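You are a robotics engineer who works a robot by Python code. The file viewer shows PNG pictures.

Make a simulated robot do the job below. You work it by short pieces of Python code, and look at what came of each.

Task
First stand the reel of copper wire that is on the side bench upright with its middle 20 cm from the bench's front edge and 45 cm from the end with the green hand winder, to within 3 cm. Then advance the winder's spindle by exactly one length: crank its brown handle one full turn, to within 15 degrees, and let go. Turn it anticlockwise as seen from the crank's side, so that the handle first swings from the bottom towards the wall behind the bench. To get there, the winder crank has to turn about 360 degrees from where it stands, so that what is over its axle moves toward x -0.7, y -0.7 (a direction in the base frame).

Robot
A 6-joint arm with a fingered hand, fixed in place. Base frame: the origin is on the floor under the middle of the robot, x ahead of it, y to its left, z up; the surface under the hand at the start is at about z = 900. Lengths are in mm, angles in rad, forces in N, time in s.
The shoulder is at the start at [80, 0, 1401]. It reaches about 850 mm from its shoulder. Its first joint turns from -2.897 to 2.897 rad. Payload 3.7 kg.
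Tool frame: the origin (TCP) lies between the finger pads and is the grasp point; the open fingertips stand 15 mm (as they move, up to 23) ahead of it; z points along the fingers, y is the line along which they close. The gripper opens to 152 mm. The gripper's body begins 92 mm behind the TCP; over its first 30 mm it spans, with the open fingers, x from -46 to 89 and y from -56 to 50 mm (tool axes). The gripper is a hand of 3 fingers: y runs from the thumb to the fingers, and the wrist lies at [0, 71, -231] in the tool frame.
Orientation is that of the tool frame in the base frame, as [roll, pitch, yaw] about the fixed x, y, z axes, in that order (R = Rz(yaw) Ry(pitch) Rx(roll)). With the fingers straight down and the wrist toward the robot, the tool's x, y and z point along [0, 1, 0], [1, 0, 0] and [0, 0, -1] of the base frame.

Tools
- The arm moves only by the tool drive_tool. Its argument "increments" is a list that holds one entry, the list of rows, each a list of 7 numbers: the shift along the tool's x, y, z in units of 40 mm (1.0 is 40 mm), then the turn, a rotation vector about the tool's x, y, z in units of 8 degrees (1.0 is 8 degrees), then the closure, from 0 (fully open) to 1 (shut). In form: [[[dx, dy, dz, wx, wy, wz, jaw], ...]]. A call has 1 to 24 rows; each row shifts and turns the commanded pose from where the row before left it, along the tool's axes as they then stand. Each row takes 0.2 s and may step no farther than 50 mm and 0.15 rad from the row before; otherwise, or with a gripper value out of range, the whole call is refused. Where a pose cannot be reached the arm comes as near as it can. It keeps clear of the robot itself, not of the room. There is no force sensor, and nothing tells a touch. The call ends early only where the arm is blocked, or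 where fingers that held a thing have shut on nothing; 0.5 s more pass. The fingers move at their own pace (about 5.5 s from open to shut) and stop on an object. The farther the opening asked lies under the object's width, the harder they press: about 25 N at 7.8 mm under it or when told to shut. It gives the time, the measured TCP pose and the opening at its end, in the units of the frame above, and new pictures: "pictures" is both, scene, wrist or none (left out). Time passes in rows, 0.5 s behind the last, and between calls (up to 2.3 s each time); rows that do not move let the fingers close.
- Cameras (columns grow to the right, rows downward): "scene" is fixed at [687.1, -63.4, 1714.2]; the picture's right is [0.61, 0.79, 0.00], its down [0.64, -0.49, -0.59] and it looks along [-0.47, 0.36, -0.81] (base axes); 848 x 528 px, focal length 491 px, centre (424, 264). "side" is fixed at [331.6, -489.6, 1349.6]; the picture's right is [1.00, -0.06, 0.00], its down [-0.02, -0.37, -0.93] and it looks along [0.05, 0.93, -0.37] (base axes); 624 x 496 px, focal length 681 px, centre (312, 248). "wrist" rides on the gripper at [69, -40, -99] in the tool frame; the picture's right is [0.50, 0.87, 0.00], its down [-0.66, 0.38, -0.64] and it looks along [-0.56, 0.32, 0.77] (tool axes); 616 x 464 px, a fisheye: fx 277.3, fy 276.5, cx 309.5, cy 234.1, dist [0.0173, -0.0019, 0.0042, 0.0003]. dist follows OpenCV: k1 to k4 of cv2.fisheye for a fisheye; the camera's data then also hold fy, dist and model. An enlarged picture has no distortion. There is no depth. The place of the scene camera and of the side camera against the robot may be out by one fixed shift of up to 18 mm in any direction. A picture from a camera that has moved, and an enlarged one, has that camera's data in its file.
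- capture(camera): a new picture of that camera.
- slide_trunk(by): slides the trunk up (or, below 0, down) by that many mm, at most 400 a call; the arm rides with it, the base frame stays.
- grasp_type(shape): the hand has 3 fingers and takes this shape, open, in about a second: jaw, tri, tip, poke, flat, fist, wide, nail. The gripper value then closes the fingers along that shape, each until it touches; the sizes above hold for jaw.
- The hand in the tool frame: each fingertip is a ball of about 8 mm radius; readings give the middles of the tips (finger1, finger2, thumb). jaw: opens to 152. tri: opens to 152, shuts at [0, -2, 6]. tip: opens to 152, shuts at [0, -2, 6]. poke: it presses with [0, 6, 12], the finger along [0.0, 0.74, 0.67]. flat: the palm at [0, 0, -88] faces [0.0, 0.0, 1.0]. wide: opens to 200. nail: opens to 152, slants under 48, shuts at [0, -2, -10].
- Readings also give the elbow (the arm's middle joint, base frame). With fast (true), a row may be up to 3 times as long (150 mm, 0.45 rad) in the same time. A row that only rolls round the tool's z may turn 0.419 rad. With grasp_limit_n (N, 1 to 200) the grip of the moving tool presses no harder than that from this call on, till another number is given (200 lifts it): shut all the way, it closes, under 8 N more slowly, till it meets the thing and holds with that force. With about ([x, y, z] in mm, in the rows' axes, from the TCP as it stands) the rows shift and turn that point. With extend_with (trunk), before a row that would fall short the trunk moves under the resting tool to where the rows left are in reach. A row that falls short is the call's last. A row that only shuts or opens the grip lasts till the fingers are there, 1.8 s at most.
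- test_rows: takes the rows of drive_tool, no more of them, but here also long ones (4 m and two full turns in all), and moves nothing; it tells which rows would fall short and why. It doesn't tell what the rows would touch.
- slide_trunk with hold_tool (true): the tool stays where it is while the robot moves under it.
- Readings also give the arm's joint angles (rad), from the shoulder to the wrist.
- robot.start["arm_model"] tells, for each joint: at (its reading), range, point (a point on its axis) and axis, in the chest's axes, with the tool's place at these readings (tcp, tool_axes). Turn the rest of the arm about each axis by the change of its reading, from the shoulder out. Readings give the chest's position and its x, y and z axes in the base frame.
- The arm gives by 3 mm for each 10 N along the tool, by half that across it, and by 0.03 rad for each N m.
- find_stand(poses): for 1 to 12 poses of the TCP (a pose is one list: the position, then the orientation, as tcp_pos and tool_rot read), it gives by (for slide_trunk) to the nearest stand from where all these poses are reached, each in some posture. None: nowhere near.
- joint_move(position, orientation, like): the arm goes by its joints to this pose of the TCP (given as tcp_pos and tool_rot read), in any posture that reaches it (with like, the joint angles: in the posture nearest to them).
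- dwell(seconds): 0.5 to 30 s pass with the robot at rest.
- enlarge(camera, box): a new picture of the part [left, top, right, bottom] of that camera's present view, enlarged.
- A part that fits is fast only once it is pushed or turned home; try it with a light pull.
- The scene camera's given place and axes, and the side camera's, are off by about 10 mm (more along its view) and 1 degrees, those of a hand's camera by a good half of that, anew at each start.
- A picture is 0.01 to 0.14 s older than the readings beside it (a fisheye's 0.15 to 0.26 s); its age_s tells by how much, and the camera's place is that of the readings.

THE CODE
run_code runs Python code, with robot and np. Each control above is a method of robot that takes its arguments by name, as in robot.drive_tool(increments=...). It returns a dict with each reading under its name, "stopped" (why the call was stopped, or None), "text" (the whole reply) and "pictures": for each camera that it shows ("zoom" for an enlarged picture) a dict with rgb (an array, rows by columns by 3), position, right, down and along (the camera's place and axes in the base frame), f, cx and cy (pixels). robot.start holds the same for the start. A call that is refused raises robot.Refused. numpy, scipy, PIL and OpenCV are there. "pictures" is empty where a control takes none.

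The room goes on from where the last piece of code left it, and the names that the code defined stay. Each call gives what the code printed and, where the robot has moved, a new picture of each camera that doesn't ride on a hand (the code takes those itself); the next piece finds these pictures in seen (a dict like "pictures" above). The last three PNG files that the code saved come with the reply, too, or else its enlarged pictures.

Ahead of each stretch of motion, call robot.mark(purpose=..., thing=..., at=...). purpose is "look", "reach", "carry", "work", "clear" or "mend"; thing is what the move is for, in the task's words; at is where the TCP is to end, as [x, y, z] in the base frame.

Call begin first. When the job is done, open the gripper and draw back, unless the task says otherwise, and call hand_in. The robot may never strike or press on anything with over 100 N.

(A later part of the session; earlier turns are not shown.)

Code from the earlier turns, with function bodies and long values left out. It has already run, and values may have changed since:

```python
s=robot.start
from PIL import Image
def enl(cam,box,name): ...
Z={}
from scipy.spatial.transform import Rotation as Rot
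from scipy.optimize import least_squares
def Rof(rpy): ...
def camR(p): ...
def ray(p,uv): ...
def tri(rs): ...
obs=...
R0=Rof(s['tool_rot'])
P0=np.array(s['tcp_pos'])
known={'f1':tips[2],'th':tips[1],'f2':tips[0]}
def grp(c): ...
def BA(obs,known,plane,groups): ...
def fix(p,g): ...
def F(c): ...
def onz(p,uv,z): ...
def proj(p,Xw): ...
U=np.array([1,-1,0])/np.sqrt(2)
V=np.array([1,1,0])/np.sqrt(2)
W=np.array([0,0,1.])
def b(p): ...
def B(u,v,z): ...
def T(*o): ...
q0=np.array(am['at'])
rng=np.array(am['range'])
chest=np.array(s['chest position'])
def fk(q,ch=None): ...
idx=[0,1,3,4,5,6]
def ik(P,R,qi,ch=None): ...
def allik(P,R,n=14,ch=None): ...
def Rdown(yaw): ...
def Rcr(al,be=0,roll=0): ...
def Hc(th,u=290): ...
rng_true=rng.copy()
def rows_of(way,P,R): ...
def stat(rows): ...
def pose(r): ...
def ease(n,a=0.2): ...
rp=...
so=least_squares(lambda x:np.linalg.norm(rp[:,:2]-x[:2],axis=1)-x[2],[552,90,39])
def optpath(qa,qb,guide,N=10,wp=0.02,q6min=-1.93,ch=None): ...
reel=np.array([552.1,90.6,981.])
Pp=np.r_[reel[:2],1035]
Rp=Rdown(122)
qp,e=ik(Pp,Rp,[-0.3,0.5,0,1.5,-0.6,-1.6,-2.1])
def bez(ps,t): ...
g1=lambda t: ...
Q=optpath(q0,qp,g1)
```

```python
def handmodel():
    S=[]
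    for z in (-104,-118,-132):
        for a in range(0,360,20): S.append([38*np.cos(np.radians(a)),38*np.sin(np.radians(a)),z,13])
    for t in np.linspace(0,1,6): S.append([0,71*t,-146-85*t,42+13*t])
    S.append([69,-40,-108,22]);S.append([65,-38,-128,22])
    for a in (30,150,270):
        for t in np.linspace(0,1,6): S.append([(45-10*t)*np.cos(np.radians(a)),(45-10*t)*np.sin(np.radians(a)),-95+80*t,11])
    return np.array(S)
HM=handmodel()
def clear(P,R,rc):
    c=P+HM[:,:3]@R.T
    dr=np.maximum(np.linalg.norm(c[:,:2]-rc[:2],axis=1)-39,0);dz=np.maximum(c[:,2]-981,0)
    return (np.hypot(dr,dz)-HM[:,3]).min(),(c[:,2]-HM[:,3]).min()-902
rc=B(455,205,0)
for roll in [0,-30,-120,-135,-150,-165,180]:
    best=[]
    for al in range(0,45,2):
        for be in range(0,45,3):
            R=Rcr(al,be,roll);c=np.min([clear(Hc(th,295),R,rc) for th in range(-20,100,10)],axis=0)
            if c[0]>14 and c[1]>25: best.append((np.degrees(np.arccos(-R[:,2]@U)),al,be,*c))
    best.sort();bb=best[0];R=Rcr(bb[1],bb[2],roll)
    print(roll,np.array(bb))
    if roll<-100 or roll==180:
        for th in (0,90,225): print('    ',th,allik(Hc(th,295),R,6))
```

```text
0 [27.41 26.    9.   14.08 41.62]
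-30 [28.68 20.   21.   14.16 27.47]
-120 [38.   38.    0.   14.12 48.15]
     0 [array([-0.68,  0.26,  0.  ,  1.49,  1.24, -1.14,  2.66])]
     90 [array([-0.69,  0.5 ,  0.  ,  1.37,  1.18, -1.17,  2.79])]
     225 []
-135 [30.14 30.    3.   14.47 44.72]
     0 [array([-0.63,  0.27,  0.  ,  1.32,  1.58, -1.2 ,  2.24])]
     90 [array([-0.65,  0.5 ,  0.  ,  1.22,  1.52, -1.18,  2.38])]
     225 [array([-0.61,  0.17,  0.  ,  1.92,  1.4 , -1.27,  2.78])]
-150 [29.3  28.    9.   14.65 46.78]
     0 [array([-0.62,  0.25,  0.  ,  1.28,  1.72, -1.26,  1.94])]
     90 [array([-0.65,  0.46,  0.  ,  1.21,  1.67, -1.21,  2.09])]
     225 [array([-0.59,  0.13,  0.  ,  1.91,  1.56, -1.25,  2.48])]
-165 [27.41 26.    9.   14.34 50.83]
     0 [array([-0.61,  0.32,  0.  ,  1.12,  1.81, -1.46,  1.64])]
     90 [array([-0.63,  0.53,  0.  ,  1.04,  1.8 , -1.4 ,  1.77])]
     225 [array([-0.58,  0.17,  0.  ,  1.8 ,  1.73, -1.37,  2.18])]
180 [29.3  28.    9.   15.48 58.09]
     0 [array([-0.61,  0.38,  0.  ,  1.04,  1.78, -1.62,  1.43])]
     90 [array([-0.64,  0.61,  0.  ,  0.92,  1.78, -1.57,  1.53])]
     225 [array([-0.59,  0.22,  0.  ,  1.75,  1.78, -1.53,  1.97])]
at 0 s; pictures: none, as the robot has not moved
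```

```python
Rp=Rdown(-102)
qp,e=ik(Pp,Rp,[-0.05,0.5,0,1.4,0.7,-1.8,1.9]);print(qp,e)
def g1(t): return bez([P0,B(300,150,1200),B(720,105,1180),Pp],t)
way=[];q=q0
for t in ease(22,0.2):
    fy=1-(1-t)**1.8
    p=g1(t);R=Rdown(-102*fy);way.append((p,R,0.22*t))
    q,e=ik(p,R,q);J=fk(q)[2];print(round(t,2),b(p),q,round(e,4),'wrist',b(J[5]))
rows=rows_of(way,P0,R0);stat(rows)
print(robot.test_rows(increments=[rows])['text'])
```

```text
[-0.05  0.61  0.    1.58  0.71 -1.89  2.16] 5.242536270958271e-09
0.01 [  62.75  141.65 1204.31] [-1.4   1.35  0.    0.64  0.76 -1.98  1.74] 0.0 wrist [ 113.74  190.62 1434.88]
0.03 [  77.11  142.04 1204.03] [-1.38  1.29  0.    0.77  0.78 -2.01  1.83] 0.0091 wrist [ 129.05  190.12 1434.08]
0.06 [ 101.83  142.45 1203.46] [-1.34  1.24  0.    0.88  0.8  -2.01  1.93] 0.0452 wrist [ 151.51  193.36 1430.7 ]
0.1 [ 137.91  142.52 1202.42] [-1.29  1.15  0.    1.06  0.81 -2.01  2.07] 0.09 wrist [ 188.05  193.08 1424.  ]
0.16 [ 185.26  141.87 1200.65] [-1.21  1.04  0.    1.29  0.83 -2.01  2.22] 0.1364 wrist [ 241.19  185.55 1413.36]
0.22 [ 234.22  140.47 1198.24] [-1.11  0.94  0.    1.49  0.85 -2.01  2.34] 0.1736 wrist [ 297.89  173.55 1402.03]
0.27 [ 284.14  138.45 1195.07] [-1.01  0.85  0.    1.64  0.87 -2.01  2.42] 0.2029 wrist [ 354.52  159.55 1390.97]
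0.33 [ 334.38  135.91 1191.02] [-0.89  0.78  0.    1.76  0.88 -2.01  2.47] 0.2244 wrist [ 409.18  144.59 1380.64]
0.39 [ 384.28  132.95 1185.98] [-0.78  0.73  0.    1.84  0.89 -2.01  2.5 ] 0.2375 wrist [ 460.74  129.49 1371.32]
0.44 [ 433.2   129.67 1179.82] [-0.66  0.69  0.    1.89  0.89 -2.01  2.51] 0.2417 wrist [ 508.6   115.08 1363.14]
0.5 [ 480.49  126.19 1172.42] [-0.55  0.66  0.    1.91  0.89 -2.01  2.5 ] 0.2366 wrist [ 552.64  102.12 1356.08]
0.56 [ 525.5   122.61 1163.67] [-0.45  0.65  0.    1.9   0.88 -2.01  2.48] 0.2222 wrist [ 593.     90.98 1349.96]
0.61 [ 567.59  119.03 1153.44] [-0.35  0.65  0.    1.87  0.86 -2.01  2.45] 0.1987 wrist [ 629.87   81.62 1344.5 ]
0.67 [ 606.1   115.56 1141.62] [-0.27  0.65  0.    1.83  0.83 -2.01  2.41] 0.1666 wrist [ 663.18   73.57 1339.25]
0.73 [ 640.4   112.31 1128.08] [-0.21  0.66  0.    1.79  0.81 -2.01  2.37] 0.1273 wrist [ 692.54   66.25 1333.69]
0.78 [ 669.82  109.38 1112.71] [-0.15  0.67  0.    1.74  0.79 -2.01  2.33] 0.0822 wrist [ 717.37   59.18 1327.26]
0.84 [ 693.73  106.87 1095.38] [-0.11  0.67  0.    1.7   0.77 -2.01  2.3 ] 0.0334 wrist [ 737.08   52.26 1319.46]
0.9 [ 711.48  104.9  1075.98] [-0.07  0.66  0.    1.66  0.75 -1.99  2.26] 0.0 wrist [ 751.75   46.8  1306.55]
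0.94 [ 720.77  103.78 1058.99] [-0.06  0.64  0.    1.62  0.73 -1.94  2.22] 0.0 wrist [ 759.91   44.92 1289.56]
0.97 [ 724.58  103.26 1045.96] [-0.05  0.62  0.    1.6   0.72 -1.91  2.19] 0.0 wrist [ 763.24   44.08 1276.54]
0.99 [ 725.68  103.07 1037.79] [-0.05  0.61  0.    1.58  0.71 -1.89  2.17] 0.0 wrist [ 764.21   43.8  1268.36]
1.0 [ 725.85  103.03 1035.  ] [-0.05  0.61  0.    1.58  0.71 -1.89  2.16] 0.0 wrist [ 764.36   43.75 1265.57]
22 max step 50.461876164934054 max turn 0.1623181929045284
would fall short: row 2, 3, 4, 5, 6, 7, 8, 9, 10, 11, 12, 13, 14, 15, 16, 17, 18, 19, 20, 21, 22 (row 2: joint 5 at its end (1 is at the shoulder); short by 5.0 mm and 0.017 rad; another posture of the arm reaches the last pose; with extend_with the robot looks for a place from which the rows are in reach)
fingertips at the last pose, as now bent (base frame): [[613.0, 33.0, 1030.0], [471.0, 64.0, 1030.0], [568.0, 172.0, 1030.0]]
at 0 s; pictures: scene, side
```

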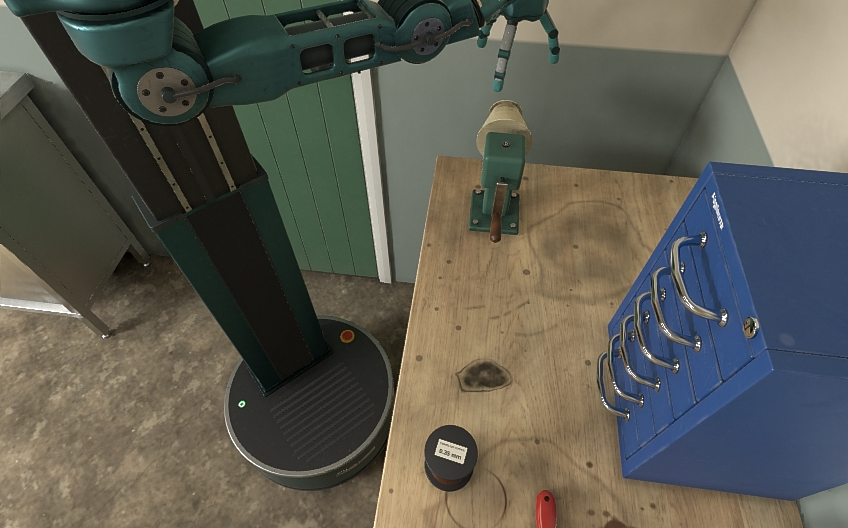

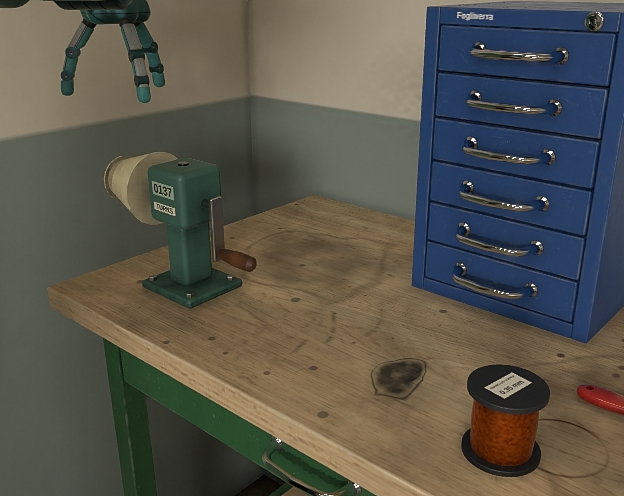

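```python
from scipy.interpolate import CubicSpline
off=P0-fk(q0)[0]
def arc(g,n=200):
    ts=np.linspace(0,1,n);ps=np.array([g(t) for t in ts]);L=np.r_[0,np.cumsum(np.linalg.norm(np.diff(ps,axis=0),axis=1))]
    return lambda t:g(np.interp(t*L[-1],L,ts))
g1=arc(lambda t: bez([P0,B(330,200,1200),B(690,130,1120),Pp],t))
qp,e=ik(Pp-off,Rp,qp)
Q=optpath(q0,qp,lambda t:g1(t)-off,q6min=-1.9,wp=0.01)
cs=CubicSpline(np.linspace(0,1,len(Q)),Q)
way=[]
for t in ease(22,0.2):
    q=cs(t);p,R,J=fk(q);p=p+off;way.append((p,R,0.22*t))
    tp=[b(p+R@np.array(x)) for x in s['fingertips']]
    print(round(t,2),b(p),q,'tilt',round(np.degrees(np.arccos(min(1,-R[2,2])))),'tipmin z',round(min(x[2] for x in tp)),'max v',round(max(x[1] for x in tp)))
way[-1]=(Pp,Rp,0.22)
rows=rows_of(way,P0,R0);stat(rows)
print(robot.test_rows(increments=[rows])['text'])
```

```text
0.01 [  60.06  144.53 1203.1 ] [-1.4   1.37  0.    0.59  0.77 -1.95  1.72] tilt 1 tipmin z 1197 max v 226
0.03 [  67.12  153.04 1199.68] [-1.36  1.34  0.    0.64  0.8  -1.94  1.77] tilt 3 tipmin z 1191 max v 236
0.06 [  82.07  165.12 1195.31] [-1.31  1.28  0.    0.74  0.86 -1.91  1.84] tilt 6 tipmin z 1184 max v 248
0.1 [ 108.62  177.65 1191.21] [-1.23  1.2   0.    0.87  0.94 -1.9   1.95] tilt 10 tipmin z 1178 max v 261
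0.16 [ 148.66  186.72 1187.88] [-1.13  1.11  0.    1.03  1.04 -1.9   2.08] tilt 15 tipmin z 1171 max v 268
0.22 [ 192.43  190.1  1185.22] [-1.03  1.03  0.    1.19  1.12 -1.9   2.19] tilt 18 tipmin z 1164 max v 269
0.27 [ 236.98  189.73 1182.43] [-0.93  0.95  0.    1.33  1.18 -1.9   2.28] tilt 21 tipmin z 1158 max v 265
0.33 [ 281.26  186.55 1178.92] [-0.83  0.88  0.    1.45  1.22 -1.9   2.36] tilt 23 tipmin z 1152 max v 258
0.39 [ 324.55  181.76 1174.3 ] [-0.73  0.82  0.    1.56  1.25 -1.9   2.42] tilt 24 tipmin z 1146 max v 249
0.44 [ 366.44  176.63 1168.53] [-0.63  0.76  0.    1.64  1.27 -1.9   2.46] tilt 25 tipmin z 1139 max v 239
0.5 [ 407.07  171.89 1161.57] [-0.54  0.72  0.    1.7   1.26 -1.9   2.48] tilt 25 tipmin z 1132 max v 229
0.56 [ 446.82  167.72 1153.36] [-0.46  0.69  0.    1.75  1.24 -1.9   2.49] tilt 24 tipmin z 1125 max v 218
0.61 [ 486.08  163.97 1143.83] [-0.38  0.66  0.    1.77  1.21 -1.9   2.49] tilt 23 tipmin z 1117 max v 208
0.67 [ 525.06  160.19 1132.89] [-0.31  0.65  0.    1.78  1.16 -1.9   2.47] tilt 21 tipmin z 1108 max v 208
0.73 [ 563.74  155.77 1120.46] [-0.24  0.63  0.    1.77  1.1  -1.9   2.44] tilt 19 tipmin z 1098 max v 209
0.78 [ 601.7   149.9  1106.36] [-0.19  0.63  0.    1.75  1.04 -1.9   2.39] tilt 16 tipmin z 1086 max v 209
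0.84 [ 638.14  141.75 1090.34] [-0.14  0.62  0.    1.72  0.96 -1.9   2.34] tilt 12 tipmin z 1074 max v 205
0.9 [ 672.23  130.8  1072.38] [-0.1   0.62  0.    1.68  0.88 -1.9   2.28] tilt 8 tipmin z 1060 max v 197
0.94 [ 697.19  119.91 1056.77] [-0.08  0.62  0.    1.64  0.81 -1.9   2.23] tilt 5 tipmin z 1047 max v 189
0.97 [ 713.62  110.93 1044.91] [-0.06  0.62  0.    1.61  0.76 -1.9   2.2 ] tilt 2 tipmin z 1038 max v 181
0.99 [ 722.87  105.06 1037.51] [-0.05  0.61  0.    1.59  0.72 -1.89  2.18] tilt 1 tipmin z 1031 max v 175
1.0 [ 725.85  103.03 1035.  ] [-0.05  0.61  0.    1.58  0.71 -1.89  2.17] tilt 0 tipmin z 1029 max v 173
22 max step 44.6353426680633 max turn 0.15484176562667523
every row is in reach
fingertips at the last pose, as now bent (base frame): [[613.0, 33.0, 1030.0], [471.0, 64.0, 1030.0], [568.0, 172.0, 1030.0]]
at 0 s; pictures: scene, side
```

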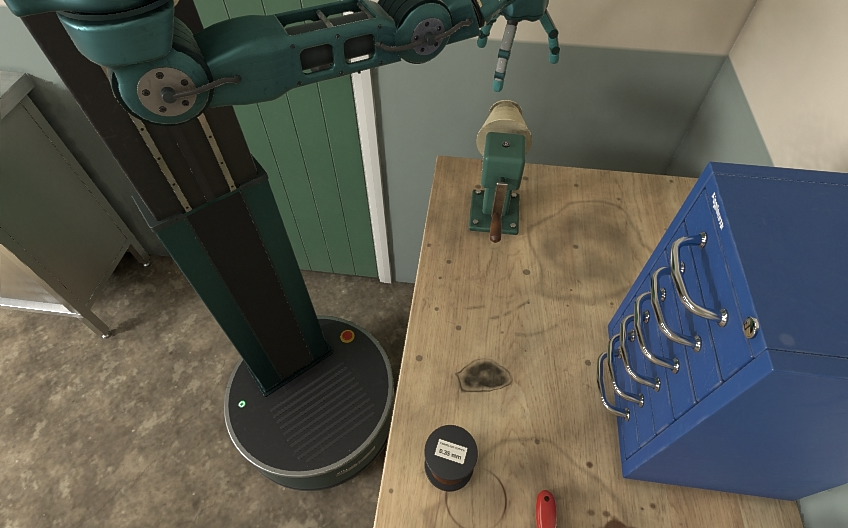

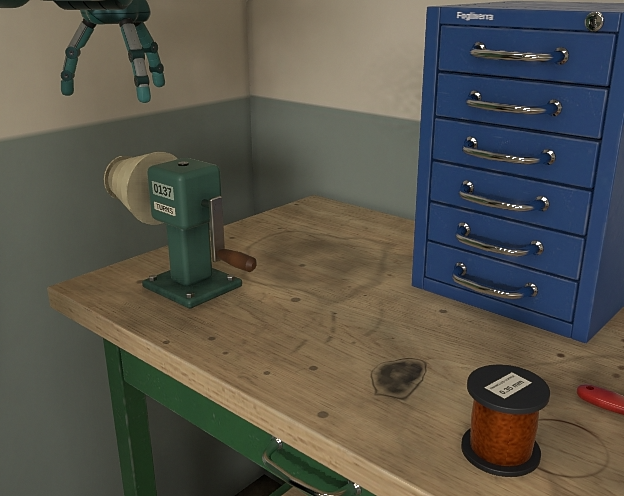

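```python
way=[]
for t in ease(24,0.2):
    p,R,J=fk(cs(t));way.append((p+off,R,0.22*t))
way[-1]=(Pp,Rp,0.22)
rows=rows_of(way,P0,R0);stat(rows)
robot.mark(purpose='reach',thing='reel of copper wire',at=[552.1,90.6,964])
r=robot.drive_tool(increments=[rows],pictures='wrist');print(r['text'])
cmd=way[-1]
print(Pp,Rot.from_matrix(Rp).as_euler('xyz'))
import cv2
def show(p,name,pts=None,sc=1):
    im=cv2.resize(np.ascontiguousarray(p['rgb']),None,fx=sc,fy=sc,interpolation=cv2.INTER_CUBIC)
    if pts is not None:
        for x,y in proj(p,np.array(pts)):
            if abs(x)<5e3 and abs(y)<5e3: cv2.circle(im,(int(round(x*sc)),int(round(y*sc))),2,(255,0,255),-1)
    Image.fromarray(im).save(name+'.png')
def ring(c,rad,n=24,a=U,bb=V): return [c+rad*(np.cos(t)*a+np.sin(t)*bb) for t in np.linspace(0,2*np.pi,n,endpoint=False)]
def tipsof(r):
    P,R=pose(r);return [P+R@np.array(t) for t in r['fingertips']]
r1=r
show(fix(r['pictures']['wrist'],'wr'),'w1',ring(reel,39)+tipsof(r),1.5)
```

```text
24 max step 41.00413306197551 max turn 0.14157357230396447
time_s: 5.2
tcp_pos: [550.3, 90.4, 1036.3]
tool_rot: [-3.142, -0.002, -0.21]
width: 119.1
shape: jaw
fingertips: [[58.9, 34.0, 5.3], [-58.5, 34.0, 6.6], [-0.2, -67.9, 6.3]]
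joint angles: [-0.045, 0.606, 0.0, 1.595, 0.716, -1.895, 2.169]
elbow: [304.4, 7.8, 1141.7]
joints allow a turn about the tool's z of: [0.873, -0.175]
trunk travel left (down, up): [-762.0, 78.0]
chest position: [0.5, -0.5, 1402.3]
chest axes: [[1.0, 0.0, 0.0], [0.0, 1.0, 0.0001], [0.0, -0.0001, 1.0]]
[ 552.1   90.6 1035. ] [ 3.14  0.   -0.21]
at 5 s; pictures: scene, side, w1.png
```

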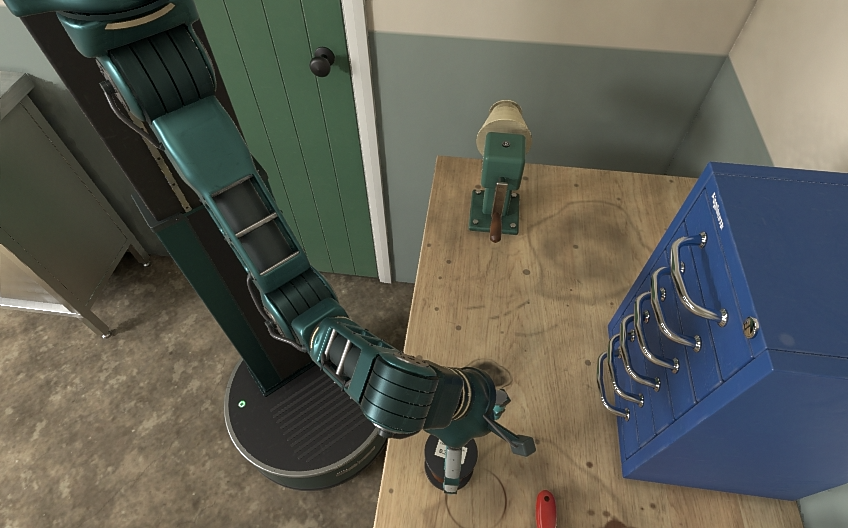

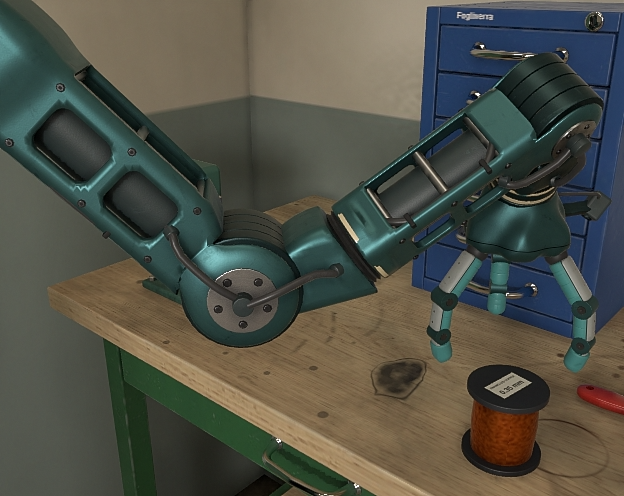

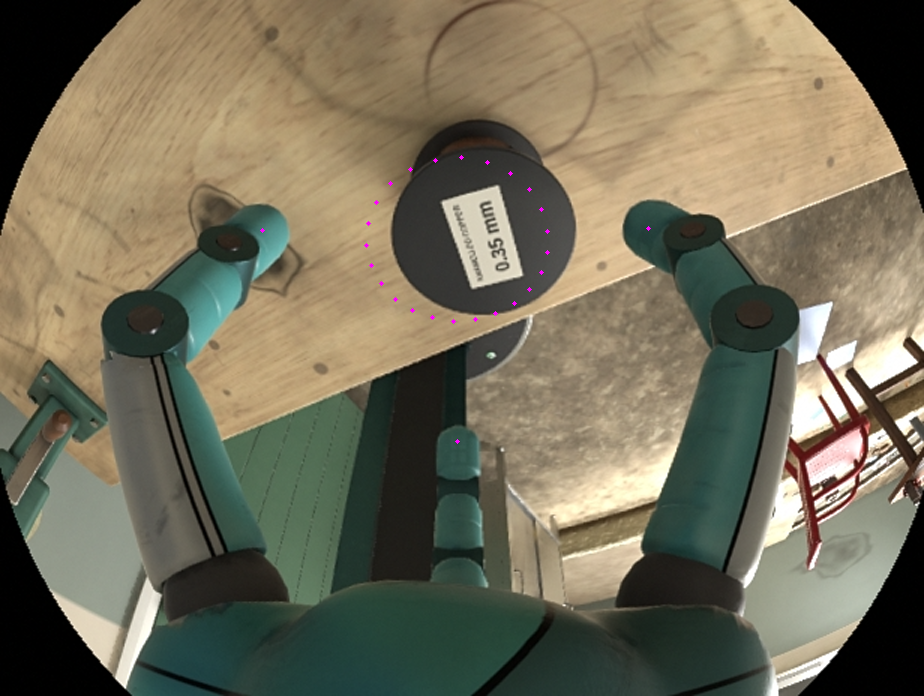

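```python
Z['wr_c']=enl('wrist',[110,0,470,290],'wr_c')
Z['si_h2']=enl('side',[415,165,620,385],'si_h2')
Z['wr_d']=enl('wrist',[0,225,110,365],'wr_d')
```

```text
wr_c (616, 616, 3) {'position': array([ 625.2,  114.9, 1136.5]), 'right': array([ 0.31, -0.95,  0.  ]), 'down': array([-0.73, -0.23,  0.64]), 'along': array([-0.61, -0.2 , -0.77]), 'f': 291.7, 'cx': 356.5, 'cy': 481.6, 'age_s': 0.246}
si_h2 (496, 624, 3) {'position': array([ 331.6, -489.6, 1349.6]), 'right': array([ 1.  , -0.06,  0.  ]), 'down': array([-0.02, -0.37, -0.93]), 'along': array([ 0.05,  0.93, -0.37]), 'f': 1536.2, 'cx': -79.4, 'cy': 187.1, 'age_s': 0.085}
wr_d (616, 616, 3) {'position': array([ 625.2,  114.9, 1136.5]), 'right': array([ 0.31, -0.95,  0.  ]), 'down': array([-0.73, -0.23,  0.64]), 'along': array([-0.61, -0.2 , -0.77]), 'f': 279.9, 'cx': 600.0, 'cy': 15.6, 'age_s': 0.246}
at 5 s; pictures: wr_c.png, si_h2.png, wr_d.png
```

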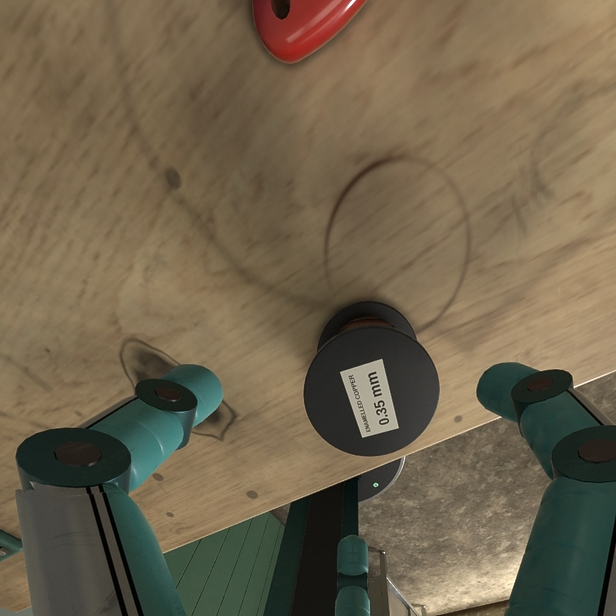

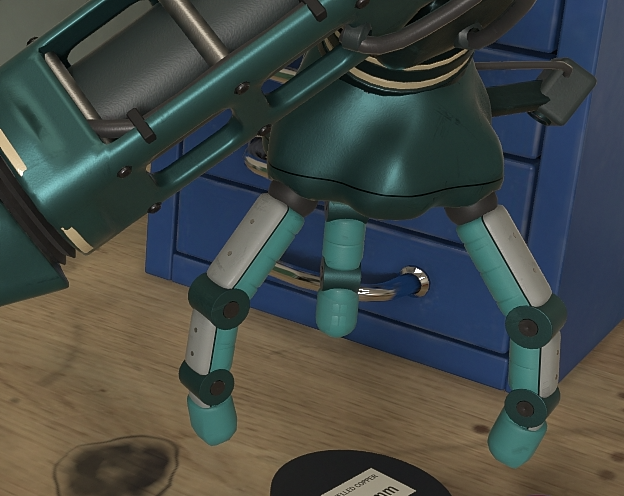

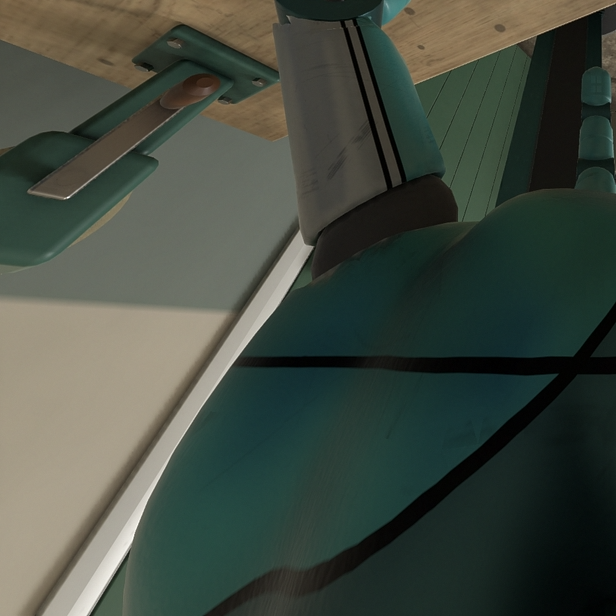

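```python
Z['sc_h2']=enl('scene',[350,340,560,510],'sc_h2')
Z['si_m']=enl('side',[280,330,480,470],'si_m')
Z['sc_m']=enl('scene',[400,230,620,370],'sc_m')
```

```text
sc_h2 (528, 848, 3) {'position': array([ 687.1,  -63.4, 1714.2]), 'right': array([0.61, 0.79, 0.  ]), 'down': array([ 0.64, -0.49, -0.59]), 'along': array([-0.47,  0.36, -0.81]), 'f': 1524.9, 'cx': 327.7, 'cy': -236.0, 'age_s': 0.074}
si_m (496, 624, 3) {'position': array([ 331.6, -489.6, 1349.6]), 'right': array([ 1.  , -0.06,  0.  ]), 'down': array([-0.02, -0.37, -0.93]), 'along': array([ 0.05,  0.93, -0.37]), 'f': 2125.9, 'cx': 99.8, 'cy': -226.2, 'age_s': 0.085}
sc_m (528, 848, 3) {'position': array([ 687.1,  -63.4, 1714.2]), 'right': array([0.61, 0.79, 0.  ]), 'down': array([ 0.64, -0.49, -0.59]), 'along': array([-0.47,  0.36, -0.81]), 'f': 1851.6, 'cx': 99.7, 'cy': 128.2, 'age_s': 0.074}
at 5 s; pictures: sc_h2.png, si_m.png, sc_m.png
```

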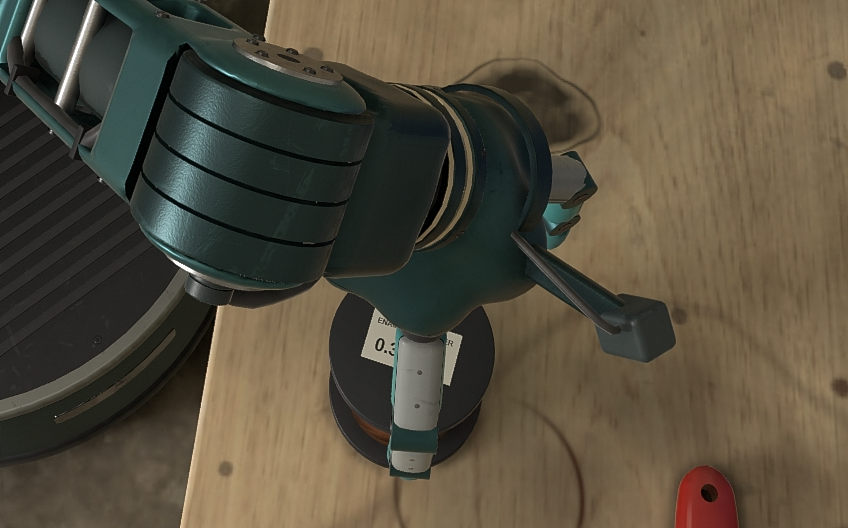

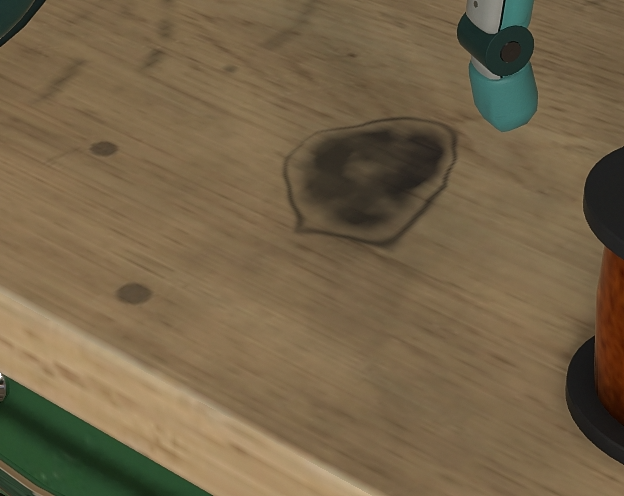

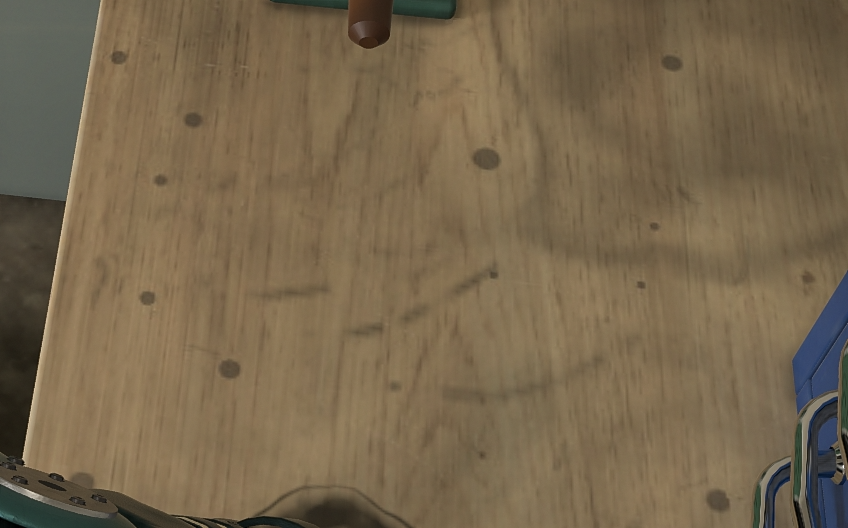

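```python
for k,uv in dict(lTL=(362,437),lTR=(340,372),lBR=(383,358),lBL=(399,428),s2=(173,178)).items(): obs[k].append(('wr_c',uv))
obs['s8']=[('sc_r',(277,38)),('wr_c',(252,494)),('si_m',(133,293))]
obs['s9']=[('sc_r',(196,421)),('wr_c',(458,419))]
obs['s10']=[('sc_m',(229,369)),('wr_c',(158,477)),('si_m',(104,148)),('wr_b',(150,87))]
obs['s11']=[('sc_m',(147,298)),('wr_c',(170,514)),('wr_b',(77,67))]
obs['s12']=[('sc_m',(193,120)),('si_c',(565,274))]
obs['s13']=[('sc_m',(160,180)),('si_c',(607,319))]
obs['s14']=[('sc_m',(485,158)),('wr_a',(403,480))]
obs['s7'].append(('wr_a',(221,488)))
obs['hend']=[('sc_k',(396,458)),('si_k',(444,417)),('wr_d',(204,82))]
obs['axle']=[('sc_k',(432,147)),('si_k',(239,92))]
obs['hbase']=[('sc_k',(407,298)),('si_k',(255,352))]
obs['b2'].append(('wr_d',(258,82)));obs['b3'].append(('wr_d',(175,43)))
t1=tipsof(r1)
obs['g1']=[('si_h2',(514,441)),('wr_c',(505,389))];obs['g2']=[('si_h2',(213,420)),('wr_c',(352,551))];obs['g3']=[('si_h2',(337,316)),('wr_c',(194,391))]
known.update(g1=t1[0],g2=t1[1],g3=t1[2])
plane=['s%d'%i for i in range(1,15)]
C,X,zb=BA(obs,known,plane,['sc','si','wr'])
for g in C: print(g,C[g][:3],np.degrees(C[g][3:]))
print(zb)
for k in X: print(k,X[k])
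fe=[onz(F(c),uv,zb) for c,uv in [('sc_w',(229,221)),('sc_w',(176,527)),('sc_r',(235,0)),('sc_r',(145,527))]]
ee=[onz(F(c),uv,zb) for c,uv in [('sc_w',(232,219)),('sc_w',(847,272)),('wr_a',(615,33))]]
u=fe[-1]-fe[0];print(np.degrees(np.arctan2(u[1],u[0])),fe,ee)
reel=np.mean([X[k] for k in ['lTL','lTR','lBR','lBL']],axis=0);print('reel',reel)
show(fix(r['pictures']['wrist'],'wr'),'w1',ring(reel,39)+tipsof(r),1.5)
```

```text
big f1 sc_h [3.48 1.7 ]
 big f1 si_h [ 6.27 -0.43]
 big th sc_h [ 2.53 -3.26]
 big g1 si_h2 [-6.94 -5.56]
 big g1 wr_c [-5.29 -1.48]
 big g2 wr_c [ 0.87 -5.27]
 big g3 si_h2 [-2.76  0.57]
 big g3 wr_c [ 6.81 -3.01]
sc [ -1.4   -2.74 -28.1 ] [ 0.05 -0.17  0.19]
si [ -0.39 -17.47   0.04] [-0.49 -0.01  0.6 ]
wr [ 2.62  2.7  -5.11] [-0.35  0.03  0.12]
899.3404730462237
corner [-36.52 529.28 896.34]
button [ 197.54  508.29 1102.26]
hend [299.17 406.48 976.71]
b1 [134.16 513.53 917.44]
b2 [199.85 447.22 916.73]
b3 [258.56 504.51 916.77]
lTL [533.26  78.31 980.05]
lTR [569.47 103.17 979.71]
lBR [582.98  83.43 980.27]
lBL [546.97  58.13 980.84]
s1 [573.52 397.38 899.14]
s2 [618.44 220.77 899.23]
s3 [696.3  262.32 899.31]
hole [689.79 166.24 912.65]
s4 [158.25 644.82 899.19]
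s5 [248.52 723.51 899.23]
s6 [375.25 583.23 899.15]
s7 [178.31 334.13 899.38]
armTL [ 238.89  451.89 1063.91]
armTR [ 253.74  467.46 1062.19]
s8 [377.87 156.39 899.65]
s9 [532.1  -16.73 899.39]
s10 [373.39 254.29 899.56]
s11 [314.74 247.09 899.45]
s12 [239.43 339.77 899.38]
s13 [260.13 299.68 899.46]
s14 [358.2  451.06 899.25]
axle [ 247.86  457.9  1048.96]
hbase [247.44 458.99 974.55]
f1 [  23.4   590.12 1198.85]
th [ 149.06  517.39 1198.98]
f2 [ 148.74  662.79 1198.78]
g1 [ 600.83   44.86 1031.13]
g2 [ 486.01   69.34 1029.6 ]
g3 [ 564.27  156.84 1029.97]
-45.06028085111753 [array([-33.43, 524.82, 899.34]), array([187.34, 303.24, 899.34]), array([339.34, 150.67, 899.34]), array([557.9 , -67.75, 899.34])] [array([-33.8 , 528.22, 899.34]), array([309.49, 871.38, 899.34]), array([235.66, 803.54, 899.34])]
reel [558.17  80.76 980.22]
at 5 s; pictures: w1.png
```

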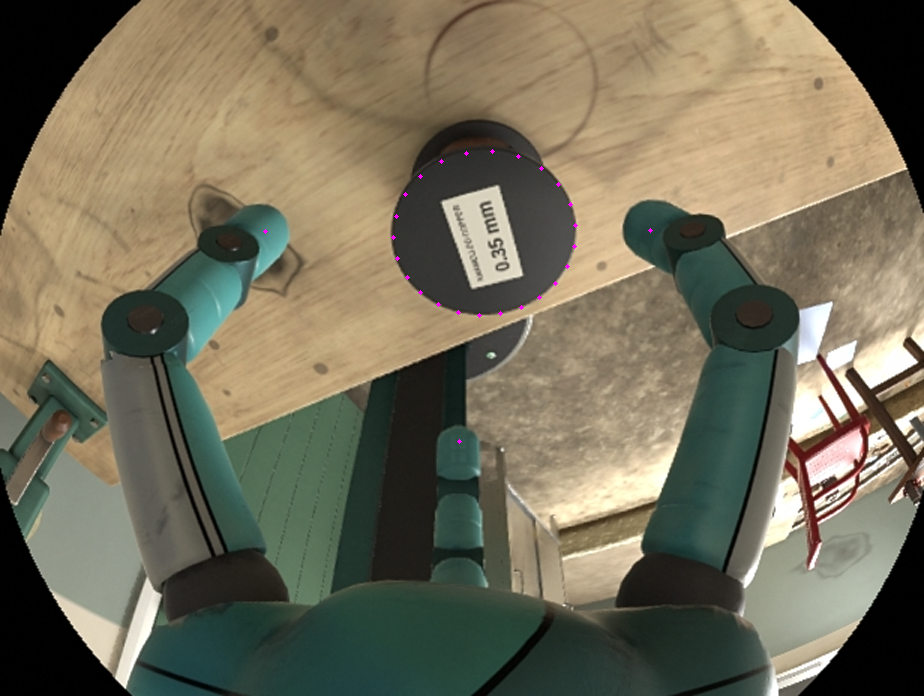

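```python
O=np.array([-37,527.5,0])
Pc,Rc=pose(r)
Pg=np.r_[reel[:2],962]
way=[]
for t in ease(6,0.3):
    way.append((bez([Pc,np.r_[Pg[:2],1012],np.r_[Pg[:2],990],Pg],t),Rp,0.22+0.12*max(0,(t-0.5)/0.5)))
way+= [(Pg,Rp,1.0)]
rows=rows_of(way,Pc,Rc);stat(rows)
robot.mark(purpose='reach',thing='reel of copper wire',at=[float(x) for x in Pg])
r=robot.drive_tool(increments=[rows],pictures='wrist');print(r['text']);print(Pg)
show(fix(r['pictures']['wrist'],'wr'),'w1',ring(reel,39.5)+tipsof(r),1.5)
Z['si_g']=enl('side',[400,260,624,490],'si_g')
```

```text
7 max step 17.57781192781954 max turn 0.002116727741668562
time_s: 9.2
tcp_pos: [559.4, 78.8, 959.3]
tool_rot: [3.13, -0.003, -0.21]
width: 61.2
shape: jaw
fingertips: [[29.1, 16.7, 5.6], [-32.0, 17.9, 5.5], [-0.3, -40.5, 5.6]]
joint angles: [-0.026, 0.55, 0.0, 1.398, 0.672, -1.717, 1.988]
elbow: [289.0, 5.8, 1127.6]
joints allow a turn about the tool's z of: [1.047, -0.524]
trunk travel left (down, up): [-762.0, 78.0]
chest position: [1.0, -0.1, 1402.3]
chest axes: [[1.0, 0.0, -0.0004], [0.0, 1.0, -0.0002], [0.0004, 0.0002, 1.0]]
[558.17  80.76 962.  ]
si_g (496, 624, 3) {'position': array([ 331.6, -489.6, 1349.6]), 'right': array([ 1.  , -0.06,  0.  ]), 'down': array([-0.02, -0.37, -0.93]), 'along': array([ 0.05,  0.93, -0.37]), 'f': 1469.4, 'cx': -48.8, 'cy': -25.9, 'age_s': 0.078}
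at 9 s; pictures: scene, side, w1.png, si_g.png
```

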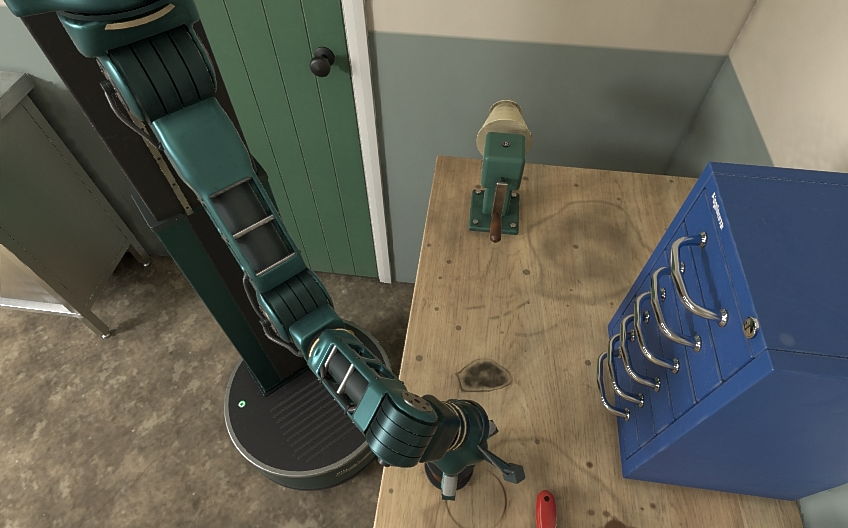

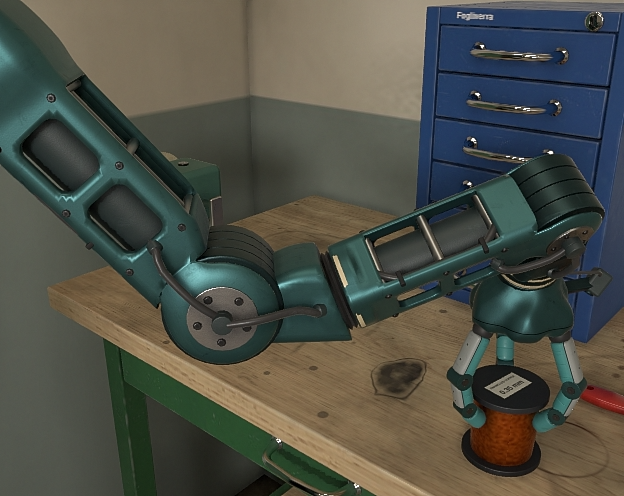

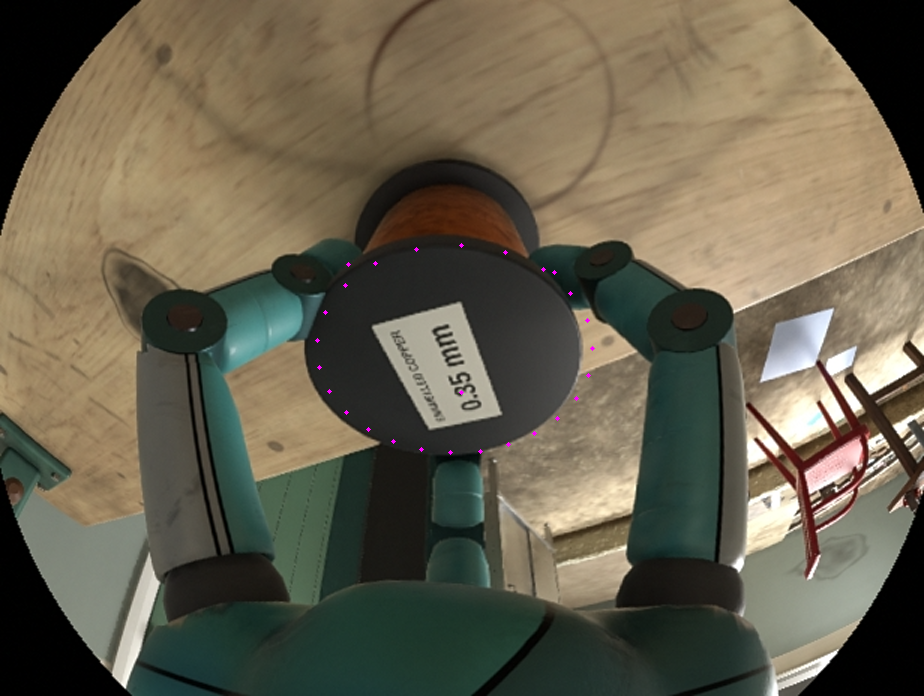

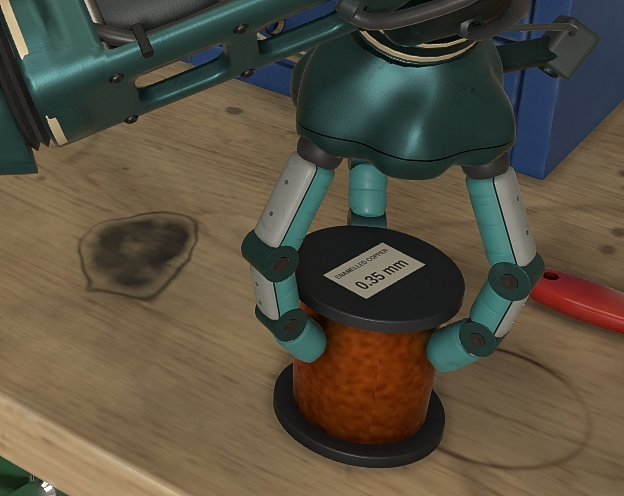

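```python
lab=np.mean([onz(F('si_g'),uv,980.2) for uv in [(325,275),(386,242),(426,264),(366,298)]],axis=0);print('reel now',lab)
P1,R1=pose(r1)
cam=T(('sc_h2',(637,327)),('si_h2',(566,90)));print('cam housing in tool',R1.T@(cam[0]-P1),cam[2])
print('cab handle',T(('sc',(676,250)),('si',(470,52))),T(('sc',(704,239)),('si',(475,50))))
Pc,Rc=pose(r);hold=Rc.T@(lab-Pc);print(hold)
Rl=Rdown(-86)
tgt=B(456,204,980.2)
Pl=tgt-Rl@hold;Pl[2]=Pc[2]
print(b(Pl),'cam at place',b(Pl+Rl@(R1.T@(cam[0]-P1))))
g=arc(lambda t:bez([Pc,Pc+60*W,Pc+55*W+0.2*(Pl-Pc),Pl+55*W-0.2*(Pl-Pc),Pl+50*W,Pl+25*W,Pl],t))
dR=Rot.from_euler('z',16,degrees=True)
tt=np.linspace(0,1,21)[1:];tt=10*tt**3-15*tt**4+6*tt**5;tt=0.93*tt+0.07*np.linspace(0,1,21)[1:]
way=[(g(t),Rot.from_euler('z',16*np.clip((t-0.05)/0.88,0,1),degrees=True).as_matrix()@Rc,1.0) for t in tt]
for w_ in way: print(b(w_[0]))
rows=rows_of(way,Pc,Rc);stat(rows)
print(robot.test_rows(increments=[rows])['text'])
```

```text
reel now [558.81  81.02 980.2 ]
cam housing in tool [  80.2   -42.15 -119.46] [1.4, 1.4]
cab handle (array([ 588.75,  394.1 , 1264.08]), array([ 536.79,  348.14, 1264.08]), [5.2, 5.2]) (array([ 602.98,  433.22, 1264.01]), array([ 519.2 ,  385.87, 1264.01]), [1.4, 1.4])
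[ -0.98  -1.81 -20.93]
[458.01 203.55 959.3 ] cam at place [ 478.82  291.74 1078.76]
[738.98 104.45 960.89]
[738.8  104.51 964.5 ]
[737.77 104.87 971.46]
[733.62 106.34 981.85]
[722.8  110.15 992.76]
[ 705.1  116.4 1000.8]
[ 682.5   124.37 1005.92]
[ 656.42  133.57 1008.94]
[ 628.03  143.58 1010.39]
[ 598.49  154.   1010.58]
[ 568.96  164.42 1009.64]
[ 540.6   174.42 1007.59]
[ 514.56  183.61 1004.29]
[491.91 191.6  999.39]
[473.86 197.96 992.21]
[462.47 201.98 982.01]
[458.64 203.33 971.52]
[458.06 203.54 964.5 ]
[458.01 203.55 960.89]
[458.01 203.55 959.3 ]
20 max step 31.33009053879408 max turn 0.028594203150981354
every row is in reach
fingertips at the last pose, as now bent (base frame): [[461.0, 334.0, 959.0], [400.0, 329.0, 959.0], [428.0, 390.0, 960.0]]
at 9 s; pictures: scene, side
```

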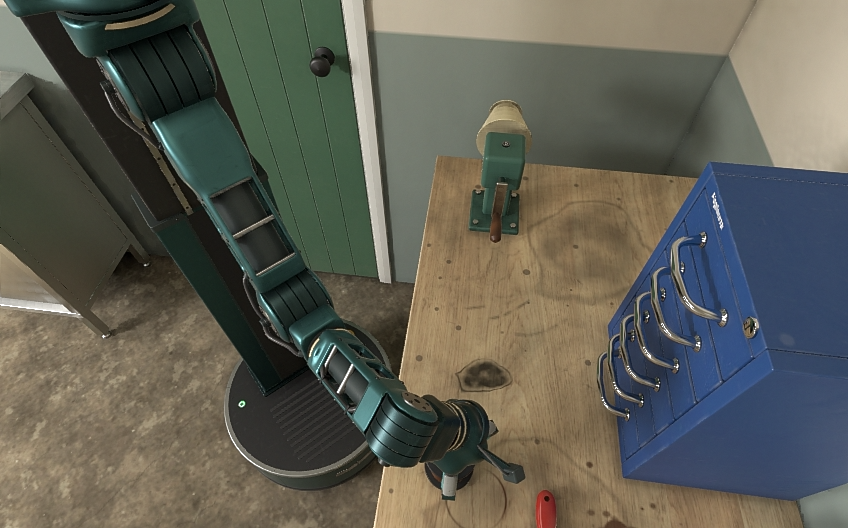

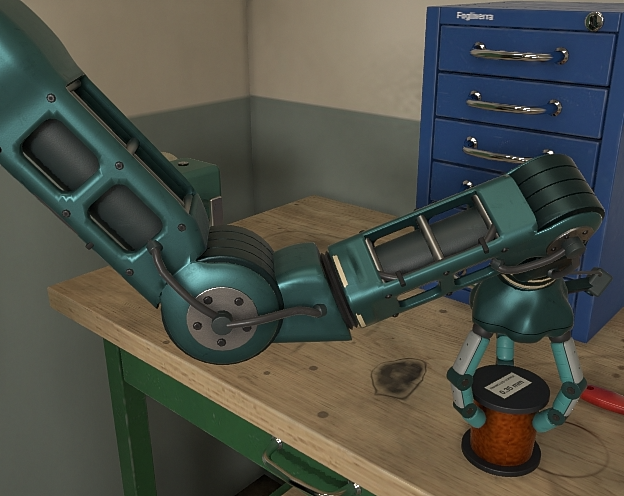

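```python
way=[(g(t),Rot.from_euler('z',16*np.clip((t-0.05)/0.88,0,1),degrees=True).as_matrix()@Rp,1.0) for t in tt]
rows=rows_of(way,Pc,Rp);stat(rows)
robot.mark(purpose='carry',thing='reel of copper wire',at=[float(x) for x in Pl])
r=robot.drive_tool(increments=[rows],pictures='wrist');print(r['text']);print(Pl,Rot.from_matrix(way[-1][1]).as_euler('xyz'))
r2=r
show(fix(r['pictures']['wrist'],'wr'),'w1',ring(tgt,39.5)+[X['hend'],X['axle'],X['button'],X['corner']],1.5)
Z['si_p']=enl('side',[270,130,520,400],'si_p')
```

```text
20 max step 31.330090538794092 max turn 0.028594203150981358
time_s: 14.4
tcp_pos: [431.3, 348.7, 962.7]
tool_rot: [-3.141, -0.002, 0.065]
width: 60.4
shape: jaw
fingertips: [[29.1, 16.7, 5.6], [-32.0, 17.9, 5.5], [-0.3, -40.5, 5.6]]
joint angles: [-0.663, 0.506, 0.0, 1.484, 0.562, -1.55, 2.283]
elbow: [234.0, 122.2, 1120.8]
joints allow a turn about the tool's z of: [0.698, -0.873]
trunk travel left (down, up): [-762.0, 78.0]
chest position: [2.2, 2.0, 1400.2]
chest axes: [[1.0, 0.0, -0.0012], [0.0, 1.0, -0.0011], [0.0012, 0.0011, 1.0]]
[430.8  347.57 959.3 ] [3.14 0.   0.07]
si_p (496, 624, 3) {'position': array([ 331.6, -489.6, 1349.6]), 'right': array([ 1.  , -0.06,  0.  ]), 'down': array([-0.02, -0.37, -0.93]), 'along': array([ 0.05,  0.93, -0.37]), 'f': 1251.7, 'cx': 159.5, 'cy': 216.8, 'age_s': 0.057}
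at 14 s; pictures: scene, side, w1.png, si_p.png
```

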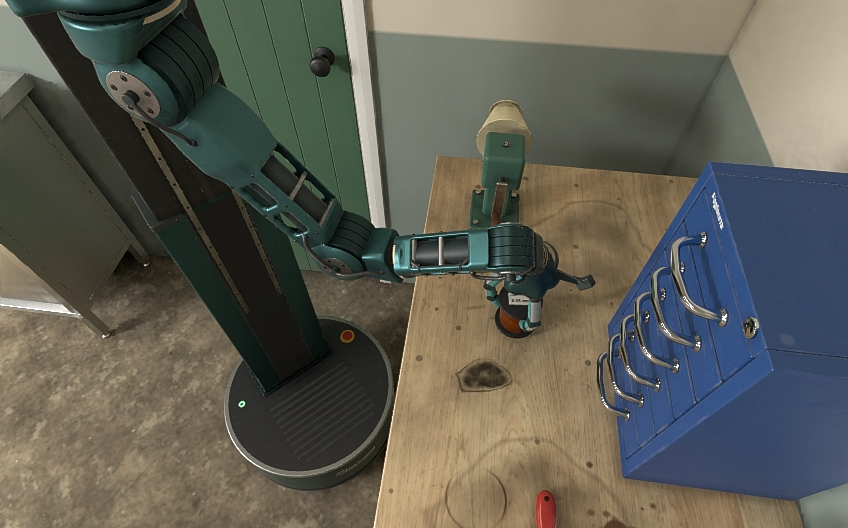

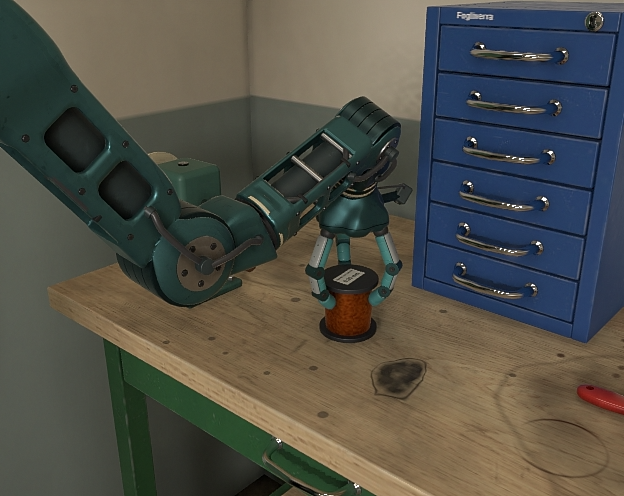

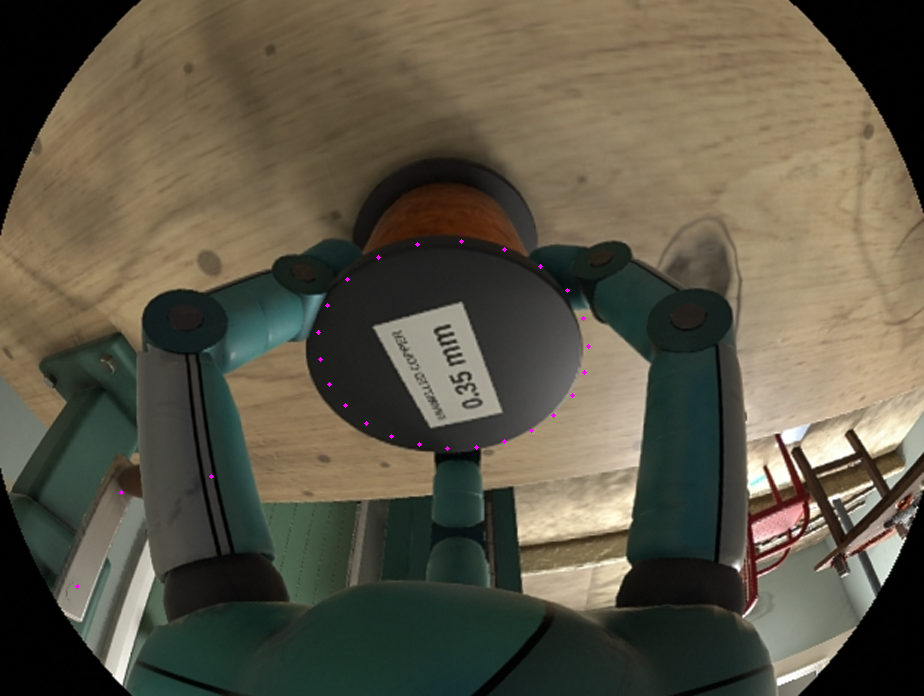

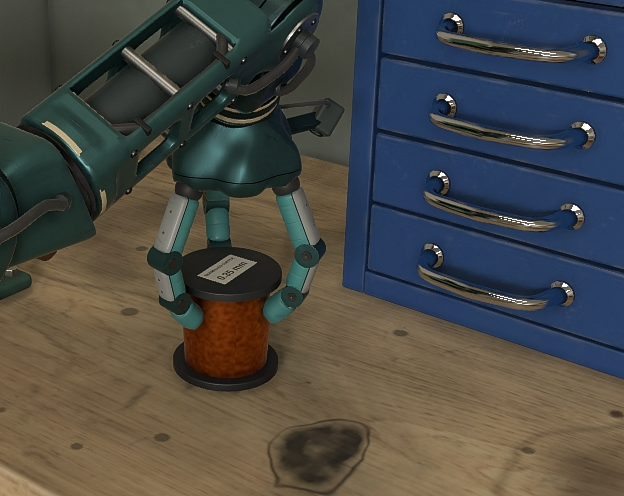

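```python
def fray(p,uv):
    x=(uv[0]-p['cx'])/p['f'];y=(uv[1]-p['cy'])/p['fy'];td=np.hypot(x,y);k=p['dist'];th=td
    for _ in range(20): th=td/(1+k[0]*th**2+k[1]*th**4+k[2]*th**6+k[3]*th**8)
    return np.array(p['position']),camR(p)@np.array([np.sin(th)*x/td,np.sin(th)*y/td,np.cos(th)])
P2,R2=pose(r2);pw=fix(r2['pictures']['wrist'],'wr')
for name,uvs in [('152',[(110,212),(129,151)]),('119',np.array([(145,318),(229,242)])/1.5),('65',np.array([(184,318),(299,272),(222,556)])/1.5)]:
    for uv in uvs:
        o,d=fray(pw,uv);o=R2.T@(o-P2);d=R2.T@d;print(name,o+d*(10.5-o[0])/d[0])
Z['sc_p']=enl('scene',[470,215,610,345],'sc_p')
Z['si_p2']=enl('side',[295,250,405,350],'si_p2')
Z['wr_e']=enl('wrist',[20,200,130,400],'wr_e')
```

```text
152 [ 10.5  -68.14 -53.15]
152 [ 10.5  -79.44 -22.63]
119 [ 10.5  -71.51 -55.27]
119 [ 10.5  -68.96 -22.62]
65 [ 10.5  -64.92 -51.12]
65 [ 10.5  -49.62 -22.34]
65 [ 10.5  -41.35 -89.55]
sc_p (528, 848, 3) {'position': array([ 687.1,  -63.4, 1714.2]), 'right': array([0.61, 0.79, 0.  ]), 'down': array([ 0.64, -0.49, -0.59]), 'along': array([-0.47,  0.36, -0.81]), 'f': 1994.1, 'cx': -47.1, 'cy': 199.0, 'age_s': 0.046}
si_p2 (496, 624, 3) {'position': array([ 331.6, -489.6, 1349.6]), 'right': array([ 1.  , -0.06,  0.  ]), 'down': array([-0.02, -0.37, -0.93]), 'along': array([ 0.05,  0.93, -0.37]), 'f': 3379.6, 'cx': 123.5, 'cy': -9.9, 'age_s': 0.057}
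wr_e (616, 616, 3) {'position': array([ 496.3,  393. , 1063.4]), 'right': array([ 0.56, -0.83, -0.  ]), 'down': array([-0.64, -0.43,  0.64]), 'along': array([-0.53, -0.36, -0.77]), 'f': 263.3, 'cx': 564.6, 'cy': 51.1, 'age_s': 0.251}
at 14 s; pictures: sc_p.png, si_p2.png, wr_e.png
```

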